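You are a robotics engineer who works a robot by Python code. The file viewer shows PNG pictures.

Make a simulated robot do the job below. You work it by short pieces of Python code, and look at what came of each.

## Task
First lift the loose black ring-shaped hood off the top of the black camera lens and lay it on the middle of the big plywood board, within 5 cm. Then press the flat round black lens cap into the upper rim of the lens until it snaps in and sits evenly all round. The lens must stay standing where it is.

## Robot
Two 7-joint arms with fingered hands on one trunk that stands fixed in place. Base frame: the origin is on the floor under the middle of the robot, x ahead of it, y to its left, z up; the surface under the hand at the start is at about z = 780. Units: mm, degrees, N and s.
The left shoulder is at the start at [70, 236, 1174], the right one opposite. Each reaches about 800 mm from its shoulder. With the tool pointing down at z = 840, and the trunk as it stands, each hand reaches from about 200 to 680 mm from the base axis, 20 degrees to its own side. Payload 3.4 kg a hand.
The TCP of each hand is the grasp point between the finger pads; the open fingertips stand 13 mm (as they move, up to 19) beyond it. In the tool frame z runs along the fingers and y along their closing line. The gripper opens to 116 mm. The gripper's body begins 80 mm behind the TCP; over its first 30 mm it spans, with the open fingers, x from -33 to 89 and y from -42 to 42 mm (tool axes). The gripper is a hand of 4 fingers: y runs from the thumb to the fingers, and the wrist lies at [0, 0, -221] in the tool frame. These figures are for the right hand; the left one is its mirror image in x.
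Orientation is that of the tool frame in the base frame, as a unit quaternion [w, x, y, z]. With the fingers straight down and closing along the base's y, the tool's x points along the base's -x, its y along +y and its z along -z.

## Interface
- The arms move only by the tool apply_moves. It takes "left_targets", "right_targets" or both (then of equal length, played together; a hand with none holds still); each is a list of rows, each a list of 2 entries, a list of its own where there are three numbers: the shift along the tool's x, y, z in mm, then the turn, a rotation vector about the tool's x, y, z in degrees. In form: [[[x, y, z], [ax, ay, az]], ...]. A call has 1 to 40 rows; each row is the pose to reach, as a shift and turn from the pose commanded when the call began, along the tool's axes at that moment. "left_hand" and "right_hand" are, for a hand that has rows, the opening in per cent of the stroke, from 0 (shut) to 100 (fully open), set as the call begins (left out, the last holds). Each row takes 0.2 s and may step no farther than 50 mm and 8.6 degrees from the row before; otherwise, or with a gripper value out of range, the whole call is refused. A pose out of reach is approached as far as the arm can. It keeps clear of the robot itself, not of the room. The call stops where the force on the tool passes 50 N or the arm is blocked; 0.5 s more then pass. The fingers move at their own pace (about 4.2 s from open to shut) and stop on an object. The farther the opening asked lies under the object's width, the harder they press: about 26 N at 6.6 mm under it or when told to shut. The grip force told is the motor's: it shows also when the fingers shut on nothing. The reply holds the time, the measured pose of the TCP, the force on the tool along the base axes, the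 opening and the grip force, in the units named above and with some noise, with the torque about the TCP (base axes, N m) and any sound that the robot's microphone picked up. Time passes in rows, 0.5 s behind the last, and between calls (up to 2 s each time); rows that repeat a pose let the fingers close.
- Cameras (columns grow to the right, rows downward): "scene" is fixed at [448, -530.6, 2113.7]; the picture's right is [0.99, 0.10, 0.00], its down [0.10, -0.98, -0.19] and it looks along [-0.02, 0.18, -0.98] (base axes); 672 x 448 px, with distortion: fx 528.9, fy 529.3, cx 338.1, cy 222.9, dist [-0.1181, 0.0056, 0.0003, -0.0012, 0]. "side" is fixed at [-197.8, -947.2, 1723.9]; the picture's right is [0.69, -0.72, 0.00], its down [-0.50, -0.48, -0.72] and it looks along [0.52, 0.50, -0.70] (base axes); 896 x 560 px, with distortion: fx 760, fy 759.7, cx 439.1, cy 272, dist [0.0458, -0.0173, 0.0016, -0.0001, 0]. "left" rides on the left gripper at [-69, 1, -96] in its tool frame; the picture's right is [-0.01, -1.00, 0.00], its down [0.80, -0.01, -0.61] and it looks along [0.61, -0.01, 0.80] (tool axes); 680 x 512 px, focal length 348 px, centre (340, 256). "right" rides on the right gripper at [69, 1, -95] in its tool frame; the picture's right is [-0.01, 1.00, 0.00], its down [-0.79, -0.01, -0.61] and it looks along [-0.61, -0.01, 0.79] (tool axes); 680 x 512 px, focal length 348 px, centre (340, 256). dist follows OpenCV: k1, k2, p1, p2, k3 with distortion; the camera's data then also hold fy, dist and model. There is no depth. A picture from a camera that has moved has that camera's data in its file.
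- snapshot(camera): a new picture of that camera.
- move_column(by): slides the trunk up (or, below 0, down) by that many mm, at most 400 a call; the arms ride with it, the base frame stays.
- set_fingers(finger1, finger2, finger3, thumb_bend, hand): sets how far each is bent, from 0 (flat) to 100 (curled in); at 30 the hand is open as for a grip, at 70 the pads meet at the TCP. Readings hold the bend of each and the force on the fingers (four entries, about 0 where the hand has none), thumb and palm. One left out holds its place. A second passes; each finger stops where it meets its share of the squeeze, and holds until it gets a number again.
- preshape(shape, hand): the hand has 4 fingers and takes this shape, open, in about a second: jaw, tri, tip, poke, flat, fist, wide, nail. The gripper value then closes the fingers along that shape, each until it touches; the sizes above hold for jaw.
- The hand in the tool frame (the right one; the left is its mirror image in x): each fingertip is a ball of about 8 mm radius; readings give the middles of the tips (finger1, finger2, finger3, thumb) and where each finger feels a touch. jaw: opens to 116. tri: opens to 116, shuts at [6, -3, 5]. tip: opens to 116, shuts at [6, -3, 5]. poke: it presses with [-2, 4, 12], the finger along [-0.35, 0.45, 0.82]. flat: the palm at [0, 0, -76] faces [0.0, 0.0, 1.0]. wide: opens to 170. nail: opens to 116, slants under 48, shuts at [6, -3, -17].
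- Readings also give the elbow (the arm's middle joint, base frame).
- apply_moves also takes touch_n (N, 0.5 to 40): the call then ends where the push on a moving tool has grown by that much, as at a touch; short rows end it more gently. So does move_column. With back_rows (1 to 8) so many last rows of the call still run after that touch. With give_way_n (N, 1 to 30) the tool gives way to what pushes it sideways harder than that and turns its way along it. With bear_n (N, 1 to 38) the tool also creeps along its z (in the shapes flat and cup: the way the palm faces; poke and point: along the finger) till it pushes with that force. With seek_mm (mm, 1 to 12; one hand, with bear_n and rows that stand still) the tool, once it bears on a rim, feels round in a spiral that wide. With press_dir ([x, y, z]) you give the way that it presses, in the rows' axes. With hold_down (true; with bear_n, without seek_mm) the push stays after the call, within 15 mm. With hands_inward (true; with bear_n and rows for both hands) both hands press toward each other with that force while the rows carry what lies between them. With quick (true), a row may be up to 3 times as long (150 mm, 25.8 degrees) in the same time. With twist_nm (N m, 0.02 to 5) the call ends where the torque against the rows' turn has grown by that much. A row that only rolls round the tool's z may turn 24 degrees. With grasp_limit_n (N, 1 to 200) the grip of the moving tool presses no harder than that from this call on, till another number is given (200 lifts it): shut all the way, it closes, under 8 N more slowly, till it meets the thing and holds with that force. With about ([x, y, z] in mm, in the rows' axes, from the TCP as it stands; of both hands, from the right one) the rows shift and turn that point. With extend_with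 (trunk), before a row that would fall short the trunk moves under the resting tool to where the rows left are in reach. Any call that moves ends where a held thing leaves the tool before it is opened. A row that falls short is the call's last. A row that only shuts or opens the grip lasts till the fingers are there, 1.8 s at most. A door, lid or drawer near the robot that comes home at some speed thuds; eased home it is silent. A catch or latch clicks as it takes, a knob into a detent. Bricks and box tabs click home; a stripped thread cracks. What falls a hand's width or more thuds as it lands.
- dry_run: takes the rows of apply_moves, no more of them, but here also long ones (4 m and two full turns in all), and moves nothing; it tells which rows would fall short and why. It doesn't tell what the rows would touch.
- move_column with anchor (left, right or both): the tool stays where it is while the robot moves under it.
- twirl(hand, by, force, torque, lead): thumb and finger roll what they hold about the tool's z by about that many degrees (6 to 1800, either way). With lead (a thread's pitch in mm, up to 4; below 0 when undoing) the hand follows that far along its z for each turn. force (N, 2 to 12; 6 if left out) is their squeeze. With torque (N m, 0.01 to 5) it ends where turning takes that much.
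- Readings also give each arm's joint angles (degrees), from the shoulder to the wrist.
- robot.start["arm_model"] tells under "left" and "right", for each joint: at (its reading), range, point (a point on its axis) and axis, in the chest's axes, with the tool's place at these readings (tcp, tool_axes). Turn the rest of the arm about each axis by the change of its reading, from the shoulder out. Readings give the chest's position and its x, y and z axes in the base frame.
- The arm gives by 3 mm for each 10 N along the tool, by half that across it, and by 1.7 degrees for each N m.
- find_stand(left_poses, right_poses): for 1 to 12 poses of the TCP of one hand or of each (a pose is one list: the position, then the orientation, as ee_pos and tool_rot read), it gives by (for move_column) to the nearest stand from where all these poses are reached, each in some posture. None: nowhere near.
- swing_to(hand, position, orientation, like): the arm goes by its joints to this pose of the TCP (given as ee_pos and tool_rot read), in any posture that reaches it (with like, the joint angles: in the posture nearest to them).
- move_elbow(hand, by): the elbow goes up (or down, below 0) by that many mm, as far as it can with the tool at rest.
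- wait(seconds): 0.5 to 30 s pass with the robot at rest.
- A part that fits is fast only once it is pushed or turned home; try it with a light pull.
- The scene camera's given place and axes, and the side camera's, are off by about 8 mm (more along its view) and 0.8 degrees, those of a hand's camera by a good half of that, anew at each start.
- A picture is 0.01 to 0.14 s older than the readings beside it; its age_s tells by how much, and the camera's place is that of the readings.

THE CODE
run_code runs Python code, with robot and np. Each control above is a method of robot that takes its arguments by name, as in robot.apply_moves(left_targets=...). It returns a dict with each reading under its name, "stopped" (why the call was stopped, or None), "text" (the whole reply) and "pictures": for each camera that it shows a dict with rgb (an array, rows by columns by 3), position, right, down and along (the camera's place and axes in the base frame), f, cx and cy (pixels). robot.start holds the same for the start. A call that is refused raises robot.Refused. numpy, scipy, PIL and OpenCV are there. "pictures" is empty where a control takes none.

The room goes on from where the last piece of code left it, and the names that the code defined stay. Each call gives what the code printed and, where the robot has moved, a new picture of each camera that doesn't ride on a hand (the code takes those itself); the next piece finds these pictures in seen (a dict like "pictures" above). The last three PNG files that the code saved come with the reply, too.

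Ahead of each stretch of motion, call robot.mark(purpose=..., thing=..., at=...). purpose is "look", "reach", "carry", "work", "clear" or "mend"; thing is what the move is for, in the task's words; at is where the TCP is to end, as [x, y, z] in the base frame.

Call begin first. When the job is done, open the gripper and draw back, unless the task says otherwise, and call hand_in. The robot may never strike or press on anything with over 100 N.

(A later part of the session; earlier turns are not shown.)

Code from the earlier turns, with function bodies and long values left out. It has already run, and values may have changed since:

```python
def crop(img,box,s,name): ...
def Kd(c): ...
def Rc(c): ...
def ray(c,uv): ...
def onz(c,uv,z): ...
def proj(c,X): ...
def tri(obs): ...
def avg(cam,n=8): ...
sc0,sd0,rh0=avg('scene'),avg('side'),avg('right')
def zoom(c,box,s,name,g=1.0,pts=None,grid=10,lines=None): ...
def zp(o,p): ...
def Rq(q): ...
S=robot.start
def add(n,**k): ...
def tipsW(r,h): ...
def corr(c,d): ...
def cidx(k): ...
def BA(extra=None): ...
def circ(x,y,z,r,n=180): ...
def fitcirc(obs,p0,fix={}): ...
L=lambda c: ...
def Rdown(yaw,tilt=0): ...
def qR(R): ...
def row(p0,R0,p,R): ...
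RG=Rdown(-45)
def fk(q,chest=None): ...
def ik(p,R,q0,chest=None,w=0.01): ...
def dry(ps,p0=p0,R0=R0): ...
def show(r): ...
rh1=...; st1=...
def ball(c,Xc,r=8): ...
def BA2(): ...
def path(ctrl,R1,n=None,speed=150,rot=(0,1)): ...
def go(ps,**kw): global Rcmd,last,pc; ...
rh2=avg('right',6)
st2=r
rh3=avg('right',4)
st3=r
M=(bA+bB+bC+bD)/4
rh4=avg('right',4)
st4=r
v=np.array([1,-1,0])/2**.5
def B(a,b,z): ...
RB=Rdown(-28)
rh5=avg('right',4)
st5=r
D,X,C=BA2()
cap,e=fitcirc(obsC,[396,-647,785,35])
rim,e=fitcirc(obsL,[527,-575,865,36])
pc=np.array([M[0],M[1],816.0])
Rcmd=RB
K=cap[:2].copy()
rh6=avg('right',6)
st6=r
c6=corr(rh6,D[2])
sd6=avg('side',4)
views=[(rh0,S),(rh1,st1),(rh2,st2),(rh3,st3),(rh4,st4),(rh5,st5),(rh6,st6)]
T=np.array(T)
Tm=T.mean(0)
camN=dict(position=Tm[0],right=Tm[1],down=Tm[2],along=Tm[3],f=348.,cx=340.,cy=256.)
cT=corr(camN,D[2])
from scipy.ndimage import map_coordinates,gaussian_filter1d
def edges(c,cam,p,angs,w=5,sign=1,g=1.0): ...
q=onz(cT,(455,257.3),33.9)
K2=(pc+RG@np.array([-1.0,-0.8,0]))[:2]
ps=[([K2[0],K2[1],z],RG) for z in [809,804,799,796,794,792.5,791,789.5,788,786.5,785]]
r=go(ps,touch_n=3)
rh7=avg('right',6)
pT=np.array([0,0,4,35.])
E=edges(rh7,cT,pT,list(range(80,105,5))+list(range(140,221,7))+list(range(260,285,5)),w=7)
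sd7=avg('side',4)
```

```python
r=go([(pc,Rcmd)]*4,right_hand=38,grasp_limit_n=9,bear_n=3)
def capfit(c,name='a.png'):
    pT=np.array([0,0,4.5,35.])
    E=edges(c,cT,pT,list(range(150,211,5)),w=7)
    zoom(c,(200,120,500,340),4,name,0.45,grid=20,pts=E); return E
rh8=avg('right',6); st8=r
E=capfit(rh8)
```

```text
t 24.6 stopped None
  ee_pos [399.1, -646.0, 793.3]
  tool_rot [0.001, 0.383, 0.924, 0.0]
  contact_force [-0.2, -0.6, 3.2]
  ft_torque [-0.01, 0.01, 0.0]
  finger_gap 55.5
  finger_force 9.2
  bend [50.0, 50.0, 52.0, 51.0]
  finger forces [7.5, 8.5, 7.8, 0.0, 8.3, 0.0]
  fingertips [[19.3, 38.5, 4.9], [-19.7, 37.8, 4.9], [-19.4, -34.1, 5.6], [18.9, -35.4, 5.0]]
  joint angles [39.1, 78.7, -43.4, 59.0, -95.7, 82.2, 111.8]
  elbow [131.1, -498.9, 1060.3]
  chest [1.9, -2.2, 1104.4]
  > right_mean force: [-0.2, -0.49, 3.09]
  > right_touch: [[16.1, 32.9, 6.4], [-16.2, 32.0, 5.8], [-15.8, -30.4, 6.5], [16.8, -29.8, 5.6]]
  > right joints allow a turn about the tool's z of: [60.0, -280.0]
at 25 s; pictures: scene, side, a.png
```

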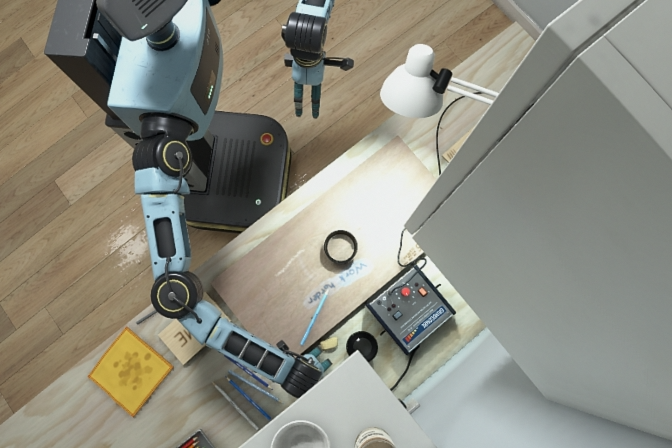

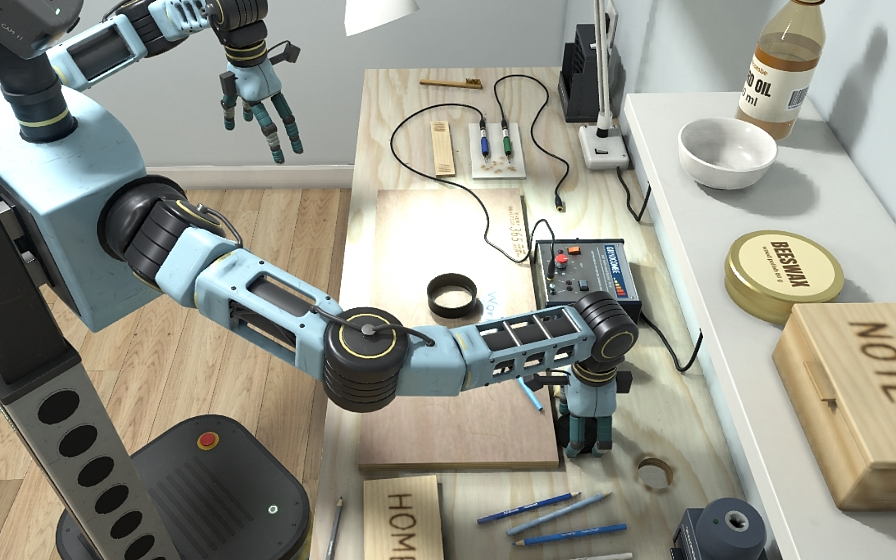

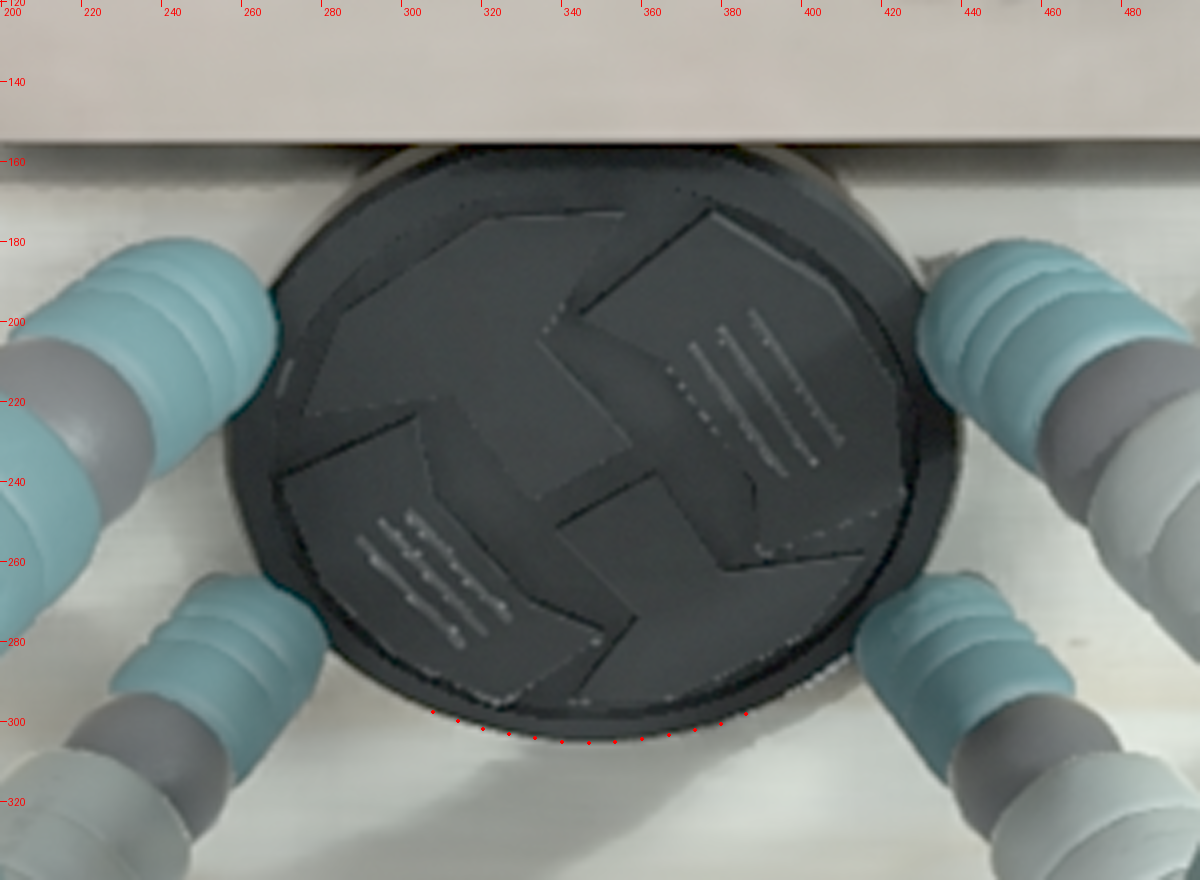

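```python
Lxy=rim[:2].copy()
off=RG@np.array([0.8,0.7,0])
Txy=Lxy-off[:2]
print(Txy)
robot.mark(purpose='carry',thing='the flat round black lens cap',at=[float(Txy[0]),float(Txy[1]),880])
pc=np.array([K2[0],K2[1],792.5]); Rcmd=RG
s=pc+1.0*v
r=go(path([[s[0],s[1],835],[s[0]+3,s[1]+3,915],[Txy[0],Txy[1],915],[Txy[0],Txy[1],895]],RG,n=18))
rh9=avg('right',8); st9=r
zoom(rh9,(200,70,500,340),4,'a.png',0.45,grid=20)
sd9=avg('side',4)
zoom(sd9,(540,260,680,400),6,'b.png',0.5)
```

```text
[ 526.01 -575.9 ]
t 28.6 stopped None
  ee_pos [526.8, -577.6, 894.4]
  tool_rot [0.0, 0.383, 0.924, 0.0]
  contact_force [-1.4, -0.1, -1.1]
  ft_torque [-0.02, 0.0, -0.03]
  finger_gap 55.1
  finger_force 9.0
  bend [50.0, 50.0, 52.0, 52.0]
  finger forces [6.8, 7.8, 6.8, 0.0, 7.5, 0.1]
  fingertips [[19.3, 38.5, 4.9], [-19.7, 37.8, 4.9], [-19.4, -34.1, 5.6], [18.9, -35.4, 5.0]]
  joint angles [75.2, 51.5, -44.7, 35.9, -123.1, 101.0, 112.3]
  elbow [254.2, -437.6, 1075.4]
  chest [2.7, -1.9, 1103.6]
  > right_touch: [[16.1, 32.9, 6.8], [-16.1, 31.7, 6.1], [-16.3, -28.4, 5.9], [17.4, -29.7, 5.7]]
  > right joints allow a turn about the tool's z of: [60.0, -280.0]
at 29 s; pictures: scene, side, a.png, b.png
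```

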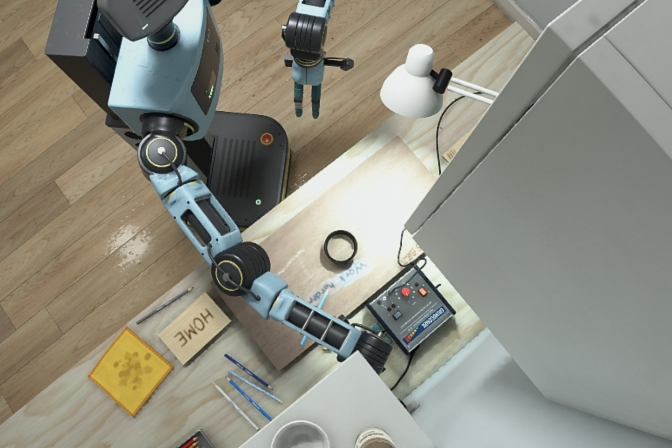

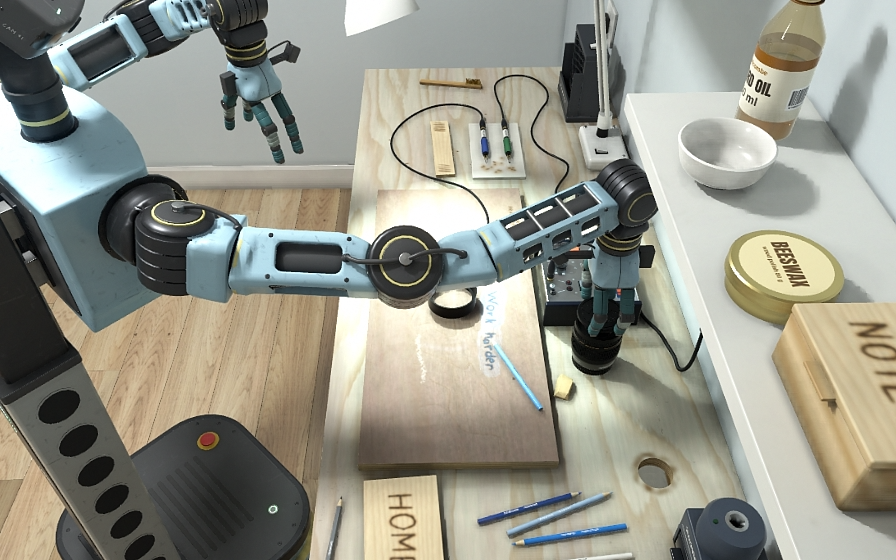

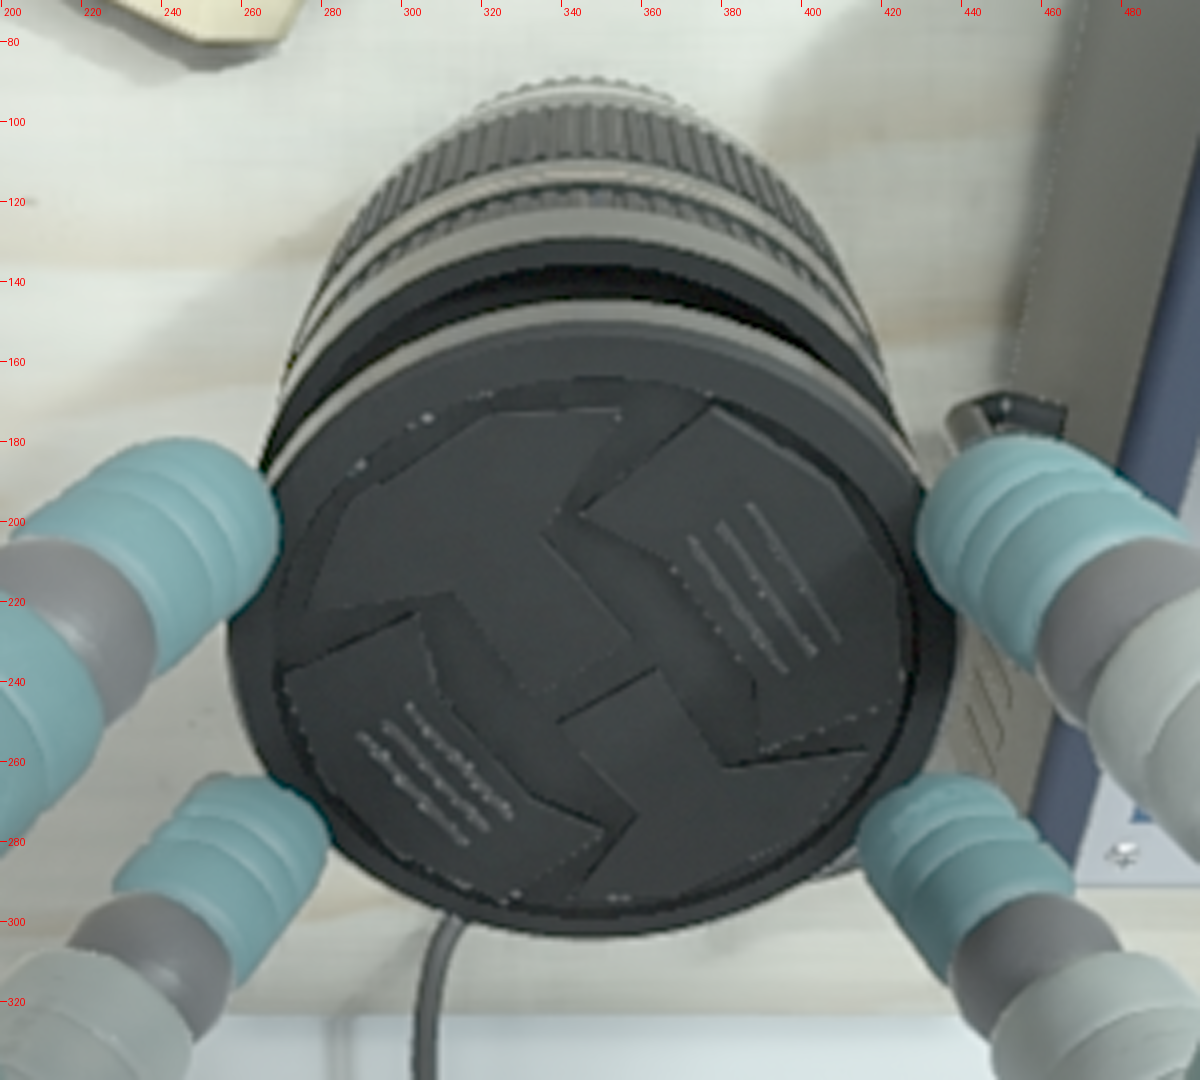

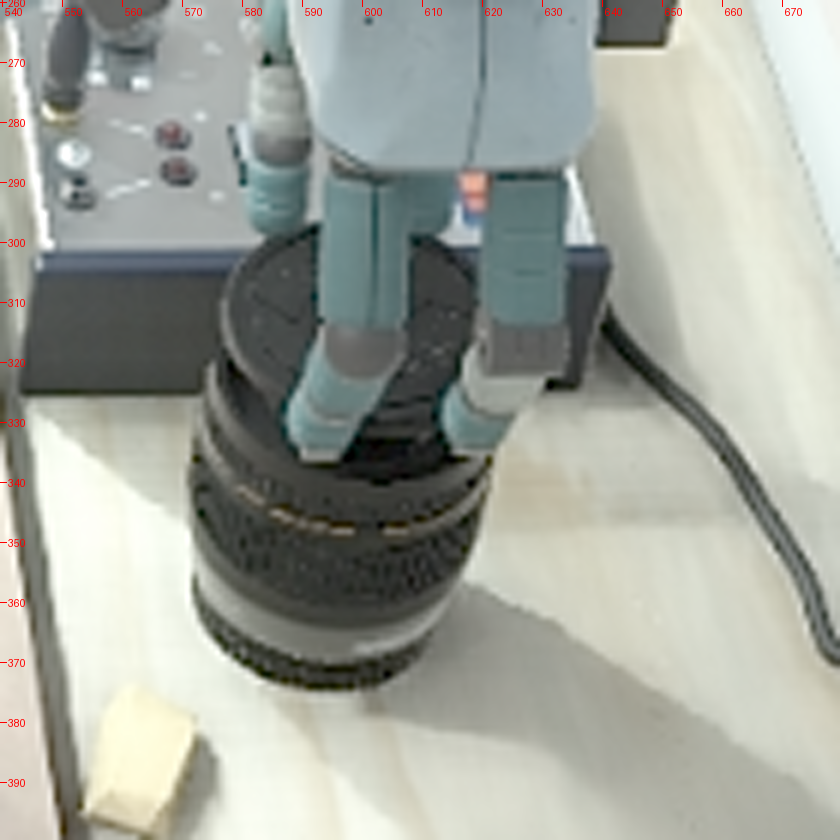

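```python
def fitE(c,cam,p,specs,fix,g=0.8,it=2):
    p=np.array(p,float)
    for i in range(it):
        E=np.vstack([edges(c,cam,p,a,w=(w if i==0 else 2),sign=s,g=g) for a,s,w in specs])
        p,e=fitcirc([(cam,q) for q in E],p,fix)
    return p,e,E
near=list(range(-50,51,5)); far=list(range(85,111,5))+list(range(145,216,5))+list(range(252,276,5))
ct,e,E1=fitE(rh9,cT,[1,.6,5.5,35],[(near,1,3),(far,1,4)],{3:35}); print('cap top',ct,e)
cb,e,E2=fitE(rh9,cT,ct+[0,0,5,0],[(near,-1,3)],{0:ct[0],3:35}); print('cap flange bottom',cb,e)
print('far only',fitE(rh9,cT,ct,[(far,1,4)],{3:35})[:2],'before lift',fitE(rh8,cT,ct,[(far,1,4)],{3:35})[:2],fitE(rh7,cT,ct,[(far,1,6)],{3:35})[:2])
# rim in view 4
r4o,e,E4=fitE(rh4,cT,[2.2,-1,41,35.7],[(range(-50,51,5),1,4),(list(range(105,262,6)),1,4)],{2:41}); print('rim4 outer',r4o,e)
r4i,e,E5=fitE(rh4,cT,r4o-[0,0,0,2.5],[(range(-20,21,5),1,2),(list(range(105,262,6)),1,1.5)],{2:41},it=1); print('rim4 inner',r4i,e)
for dz in (-2,0,2):
    a,e=fitcirc([(cT,q) for q in E4],r4o,{2:41+dz})
    r9,e,E3=fitE(rh9,cT,[2.5,.5,25.5+dz,a[3]],[(range(-55,56,5),1,4)],{2:25.5+dz,3:a[3]}); print(dz,a,'rim9',r9,e)
h2,e,_=fitE(rh2,cT,[0,0,-8,41.5],[(range(0,360,8),1,5)],{2:-8}); print('hood before grip',h2,e)
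h3,e,_=fitE(rh3,cT,[0,0,-8,41.5],[(range(0,360,8),1,5)],{2:-8}); print('hood in grip',h3,e)
zoom(rh9,(200,70,500,340),4,'a.png',0.45,grid=20,pts=np.vstack([E1,E2,E3]))
zoom(rh4,(250,70,440,270),5,'b.png',0.45,pts=np.vstack([E4,E5]))
```

```text
cap top [ 1.24  0.34  5.92 35.  ] 0.16661329342436787
cap flange bottom [ 1.24  0.38 10.68 35.  ] 0.07272370687492254
far only (array([ 0.04,  0.26,  6.97, 35.  ]), np.float64(0.12482472955637754)) before lift (array([ 0.72,  0.37,  5.95, 35.  ]), np.float64(0.11515239104216311)) (array([ 1.08, -0.37,  4.95, 35.  ]), np.float64(0.1071741310186142))
rim4 outer [ 1.01 -1.69 41.   35.71] 0.1057759099049782
rim4 inner [ 0.94 -1.73 41.   33.33] 0.16005145848105548
-2 [ 2.06 -1.69 39.   35.22] rim9 [ 2.3  -0.28 23.5  35.22] 0.03180645497202551
0 [ 1.01 -1.69 41.   35.71] rim9 [ 1.35  0.12 25.5  35.71] 0.24176981018789018
2 [-0.04 -1.7  43.   36.2 ] rim9 [ 2.09  1.59 27.5  36.2 ] 0.4050726997192612
hood before grip [-0.46 -1.4  -8.   42.05] 0.06481789552577999
hood in grip [-0.89 -0.39 -8.   42.07] 0.17220393351167826
at 29 s; pictures: a.png, b.png
```

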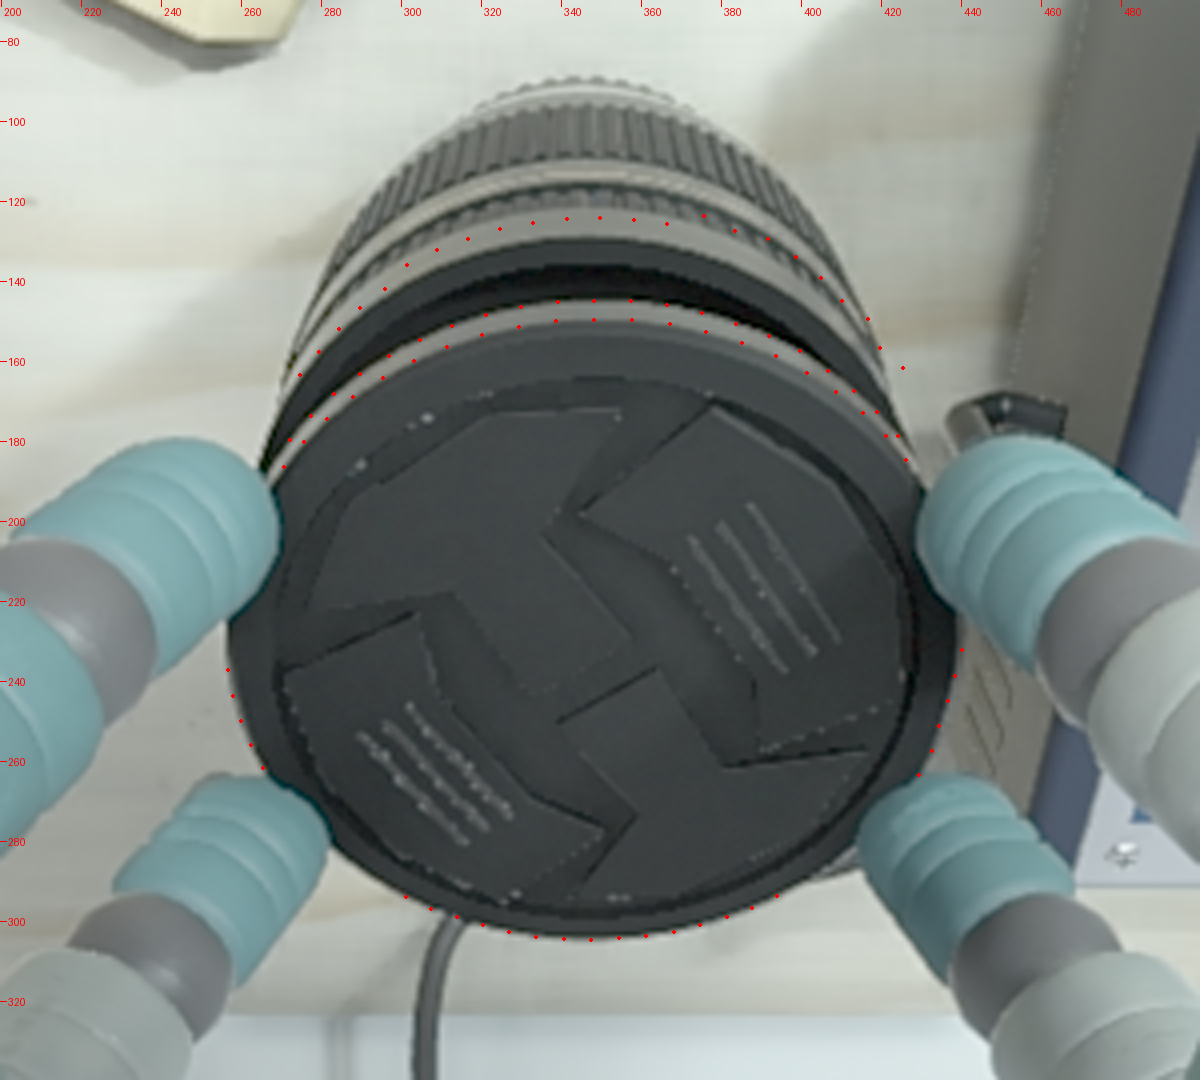

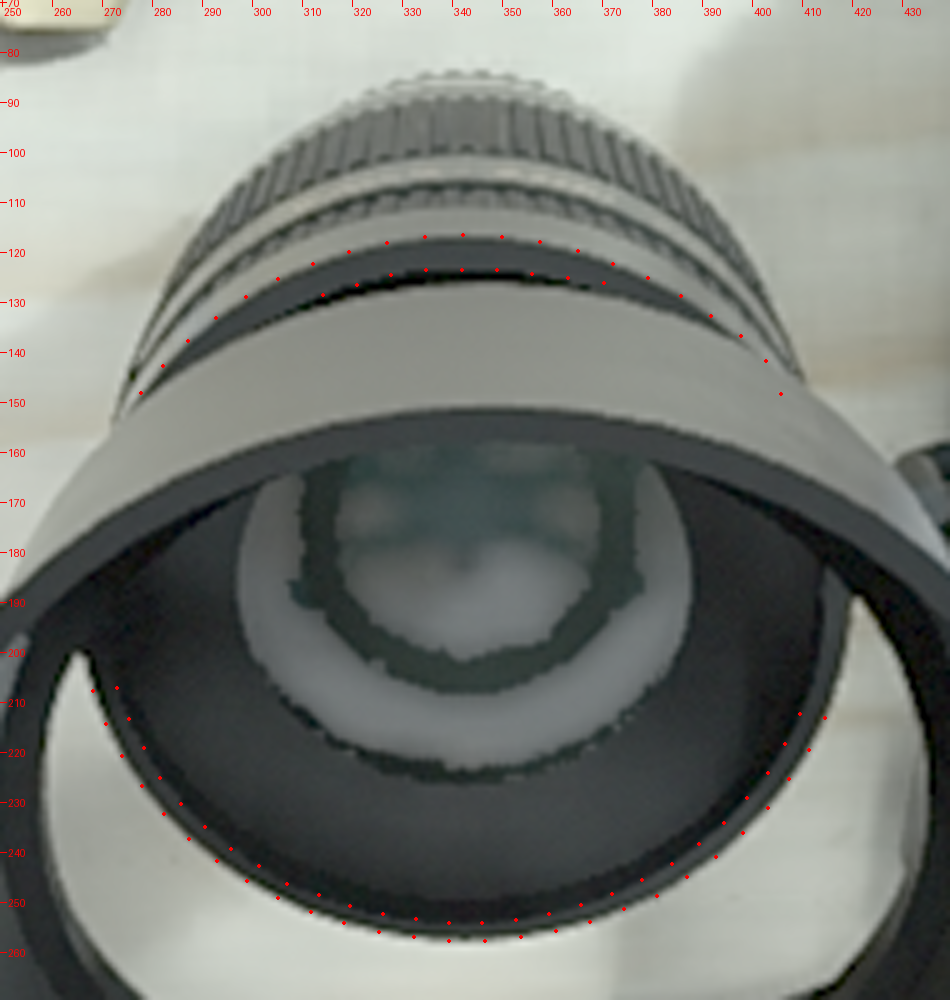

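```python
tgt=pc+RG@np.array([0.3,-0.6,8.0])
r=go(path([tgt],RG,n=3))
rh10=avg('right',8); st10=r
ct,e,E1=fitE(rh10,cT,[1,.4,6,35],[(near,1,2.5),(far,1,4)],{3:35}); print('cap top',ct,e)
print('far only',fitE(rh10,cT,ct,[(far,1,4)],{3:35})[:2])
zr=r['right_ee_pos'][2]-868.9
r10,e,E3=fitE(rh10,cT,[1,.3,zr,35.71],[(range(-55,56,5),1,4)],{2:zr,3:35.71}); print('rim',r10,e)
zoom(rh10,(200,70,500,340),4,'a.png',0.45,grid=20,pts=np.vstack([E1,E3]))
sd10=avg('side',8)
zoom(sd10,(560,285,640,365),12,'b.png',0.5)
```

```text
t 29.5 stopped None
  ee_pos [525.5, -576.4, 887.0]
  tool_rot [-0.001, 0.383, 0.924, -0.001]
  contact_force [-0.3, 0.6, 0.4]
  ft_torque [-0.01, -0.01, 0.0]
  finger_gap 55.1
  finger_force 9.6
  bend [50.0, 50.0, 52.0, 52.0]
  finger forces [6.8, 7.9, 6.9, 0.0, 7.7, 0.0]
  fingertips [[19.3, 38.5, 4.9], [-19.7, 37.8, 4.9], [-19.4, -34.1, 5.6], [18.9, -35.4, 5.0]]
  joint angles [73.7, 51.9, -44.4, 36.9, -122.5, 100.3, 112.7]
  elbow [255.0, -438.1, 1073.5]
  chest [2.7, -1.8, 1103.6]
  > right_touch: [[16.6, 33.6, 7.8], [-15.7, 31.7, 6.6], [-16.5, -28.8, 6.3], [17.9, -29.9, 7.0]]
  > right joints allow a turn about the tool's z of: [60.0, -280.0]
cap top [ 1.41  0.42  5.35 35.  ] 0.4021484666963397
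far only (array([-0.89,  0.3 ,  7.36, 35.  ]), np.float64(0.47068782923908503))
rim [ 0.56  0.54 18.1  35.71] 0.043026062986386546
at 30 s; pictures: scene, side, a.png, b.png
```

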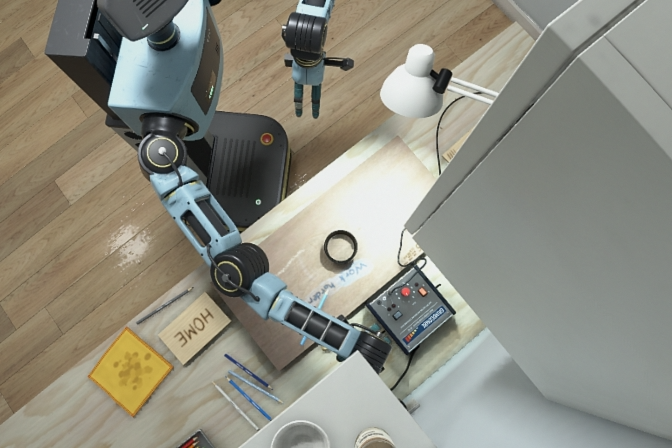

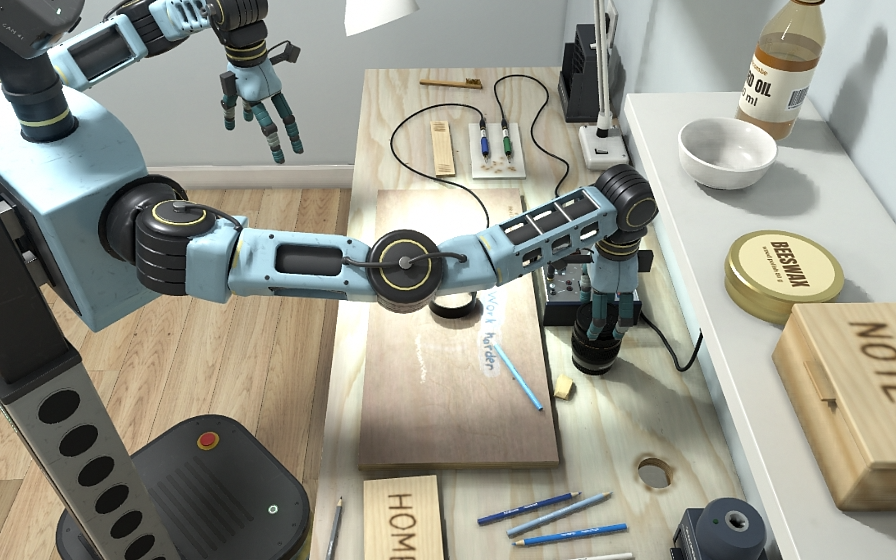

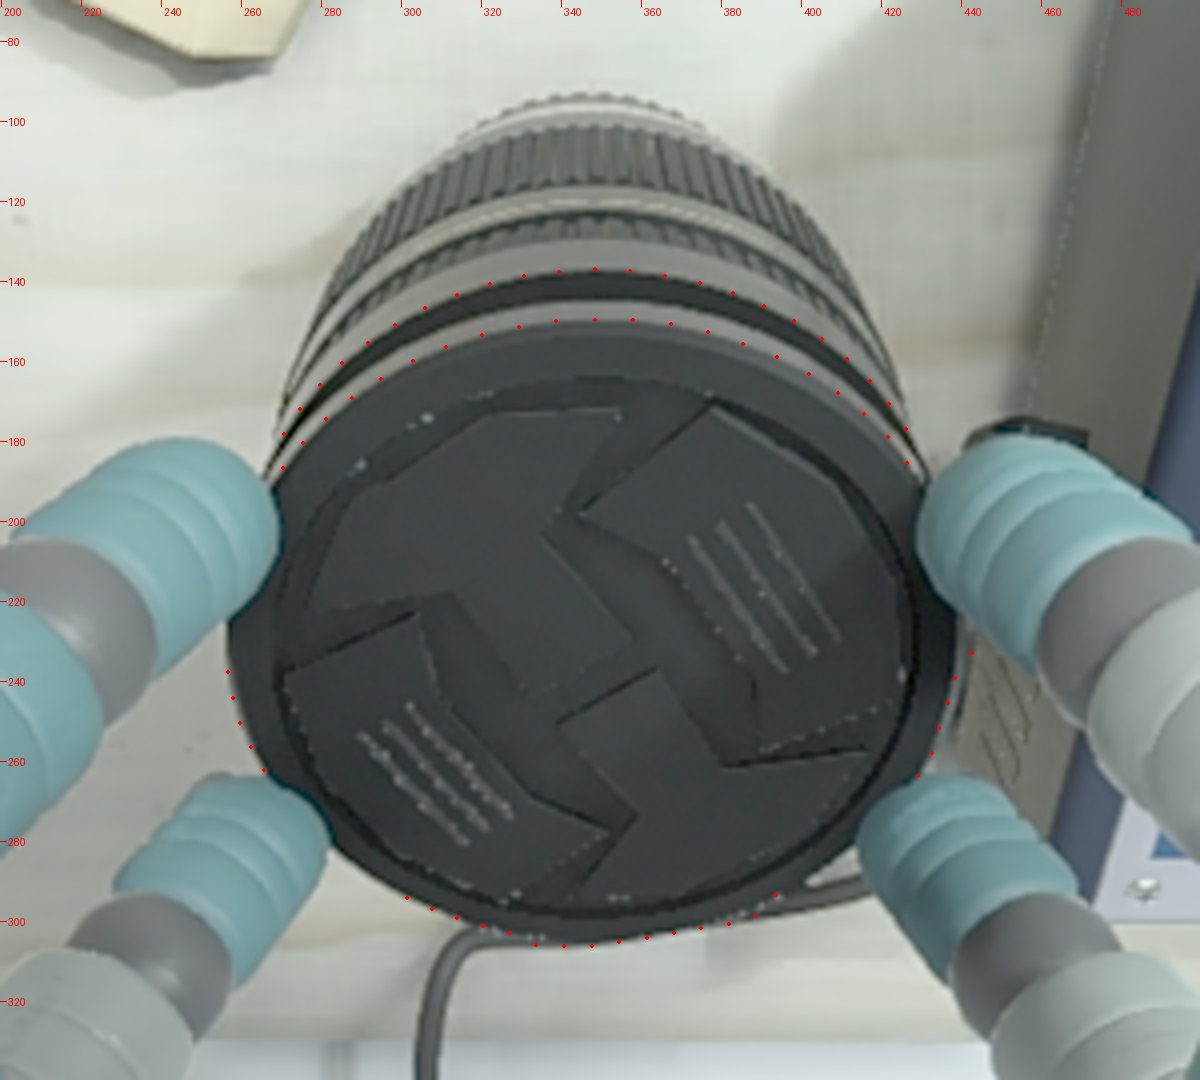

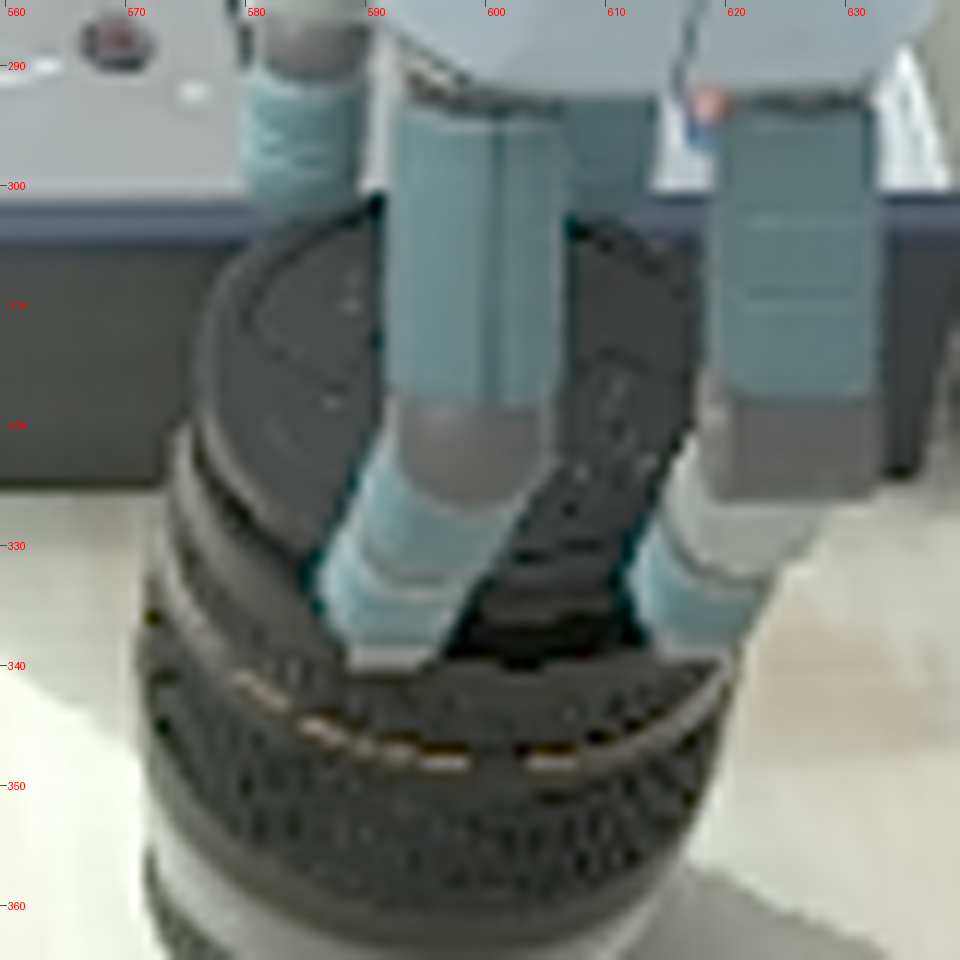

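```python
robot.mark(purpose='work',thing='the flat round black lens cap',at=[float(pc[0]),float(pc[1]),879])
pxy=pc.copy()
r=go([(pxy+[0,0,-d],RG) for d in np.arange(1.2,14,1.2)],touch_n=6)
rh11=avg('right',8); st11=r
def meas(c,r):
    ct,e,E1=fitE(c,cT,[1,.4,6,35],[(near,1,2.5),(list(range(85,111,5))+list(range(252,276,5)),1,3)],{3:35}); print('cap top',ct,e)
    zr=r['right_ee_pos'][2]-868.9
    print('rim z in tool',zr)
    zoom(c,(200,70,500,340),4,'a.png',0.45,grid=20,pts=np.vstack([E1,proj(cT,circ(0.56,0.54,zr,35.71,36))]))
meas(rh11,r)
sd11=avg('side',8)
zoom(sd11,(560,285,640,365),12,'b.png',0.5)
```

```text
t 31.9 stopped stopped in row 10 (right hand): the force on the tool changed by as much as was asked; the commanded pose now lies on the row's line, as far along as the tool got
  ee_pos [526.2, -577.6, 881.0]
  tool_rot [-0.001, 0.383, 0.924, -0.001]
  contact_force [0.3, -0.8, 2.8]
  ft_torque [-0.04, 0.02, 0.03]
  finger_gap 55.3
  finger_force 9.0
  bend [50.0, 50.0, 52.0, 50.0]
  finger forces [7.2, 7.9, 8.3, 0.0, 8.9, 0.1]
  fingertips [[19.3, 38.5, 4.9], [-19.1, 37.1, 4.5], [-19.4, -34.1, 5.6], [19.5, -35.0, 4.1]]
  joint angles [73.3, 51.6, -44.6, 36.0, -122.5, 99.3, 112.4]
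  elbow [254.4, -438.5, 1070.5]
  chest [2.3, -1.4, 1103.6]
  > right_touch: [[15.9, 33.2, 5.9], [-16.4, 32.9, 6.1], [-16.0, -29.3, 5.7], [16.7, -29.9, 4.9]]
  > right joints allow a turn about the tool's z of: [60.0, -280.0]
  > stopped in row 10 (right hand): the force on the tool changed by as much as was asked; the commanded pose now lies on the row's line, as far along as the tool got
cap top [ 0.85  0.12  6.   35.  ] 0.25622472214595776
rim z in tool 12.100000000000023
at 32 s; pictures: scene, side, a.png, b.png
```

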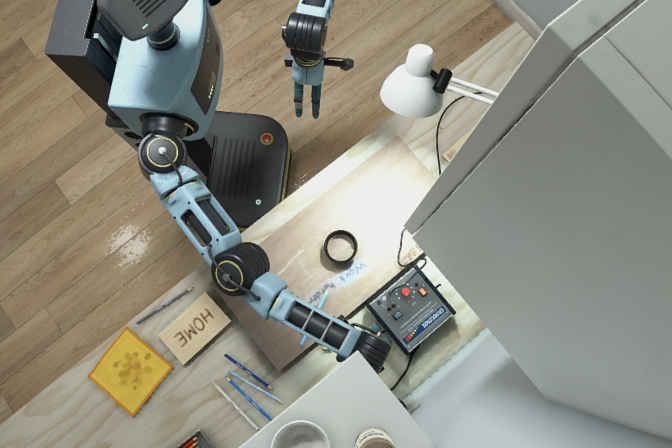

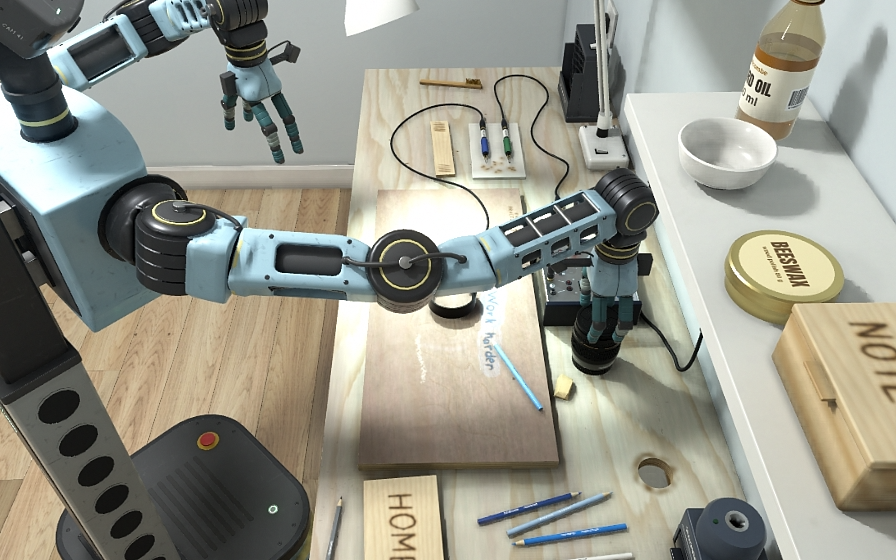

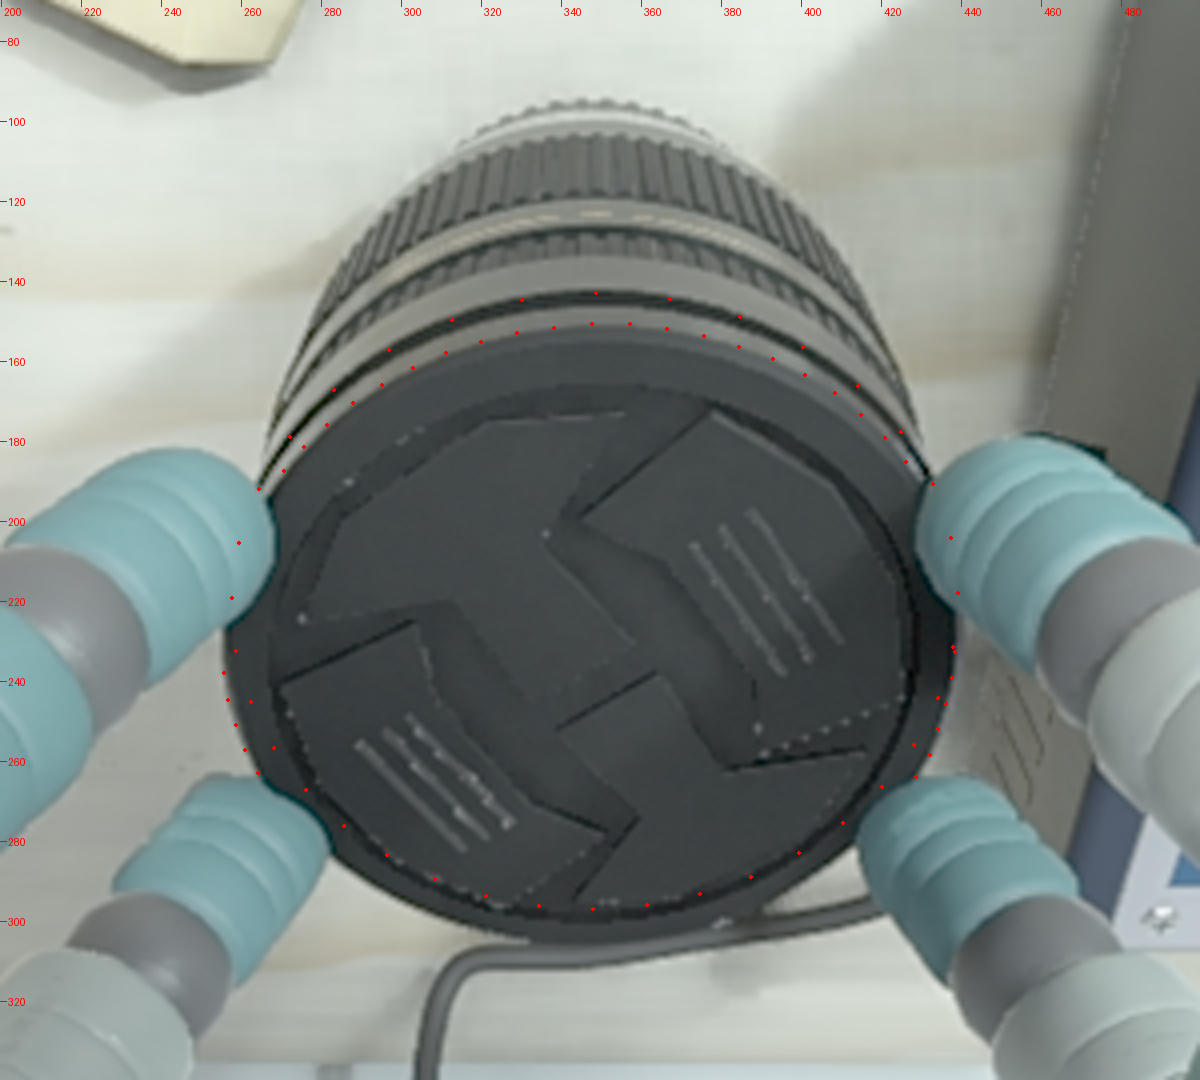

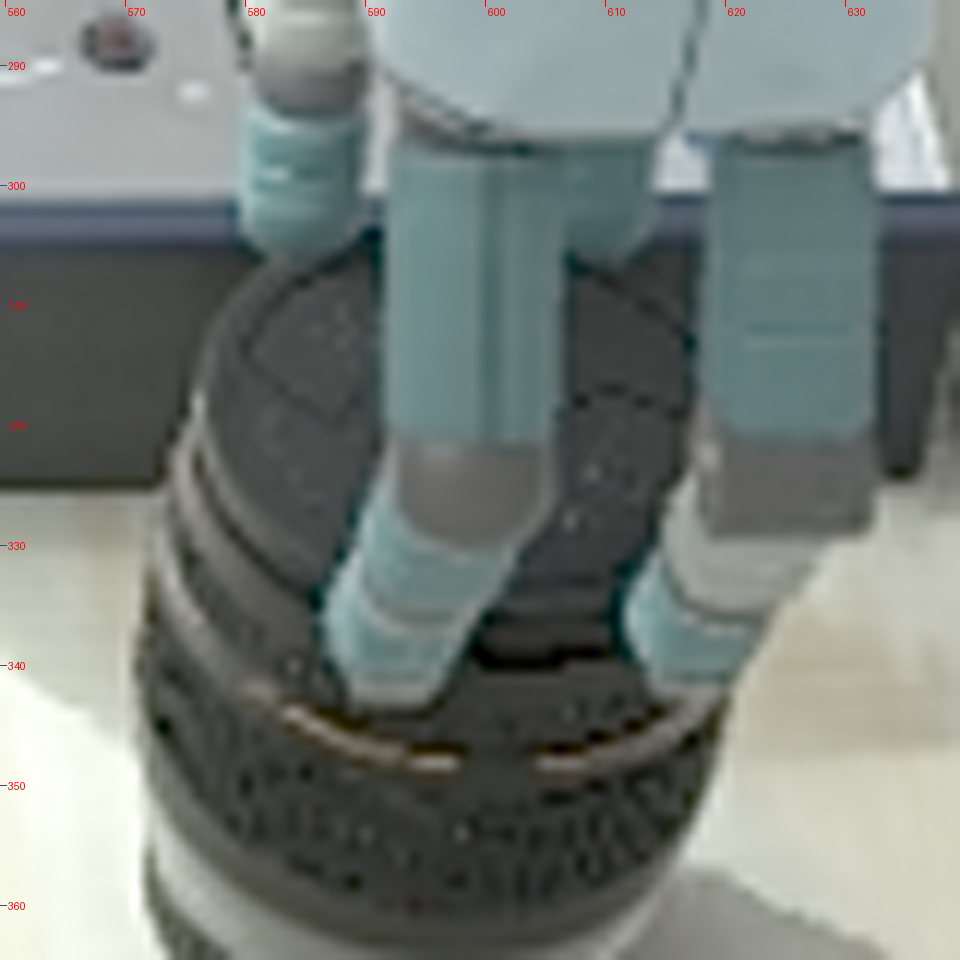

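```python
r=go([(pc,Rcmd)]*6,bear_n=20)
rh12=avg('right',8); st12=r
meas(rh12,r)
sd12=avg('side',8)
zoom(sd12,(560,285,640,365),12,'b.png',0.5)
```

```text
t 33.3 stopped None
  ee_pos [526.4, -575.8, 876.0]
  tool_rot [0.003, 0.382, 0.924, 0.001]
  contact_force [-0.4, -2.2, 18.0]
  ft_torque [-0.05, -0.05, -0.04]
  finger_gap 55.7
  finger_force 9.4
  bend [50.0, 51.0, 51.0, 50.0]
  finger forces [8.7, 10.2, 11.1, 0.0, 10.0, 0.1]
  fingertips [[18.8, 36.7, 5.0], [-19.5, 36.3, 3.9], [-19.0, -35.1, 4.7], [18.7, -35.9, 3.6]]
  joint angles [72.7, 51.3, -44.6, 35.6, -122.3, 98.2, 112.3]
  elbow [256.4, -437.1, 1066.3]
  chest [1.4, 0.2, 1103.6]
  > right_mean force: [0.24, -1.27, 11.19]
  > right_touch: [[15.6, 31.8, 5.4], [-16.4, 32.1, 4.7], [-17.0, -29.3, 6.3], [16.1, -30.4, 3.7]]
  > right joints allow a turn about the tool's z of: [60.0, -280.0]
  > heard: snap
cap top [ 1.16  0.06  3.94 35.  ] 0.39863030269003874
rim z in tool 7.100000000000023
at 33 s; pictures: scene, side, a.png, b.png
```

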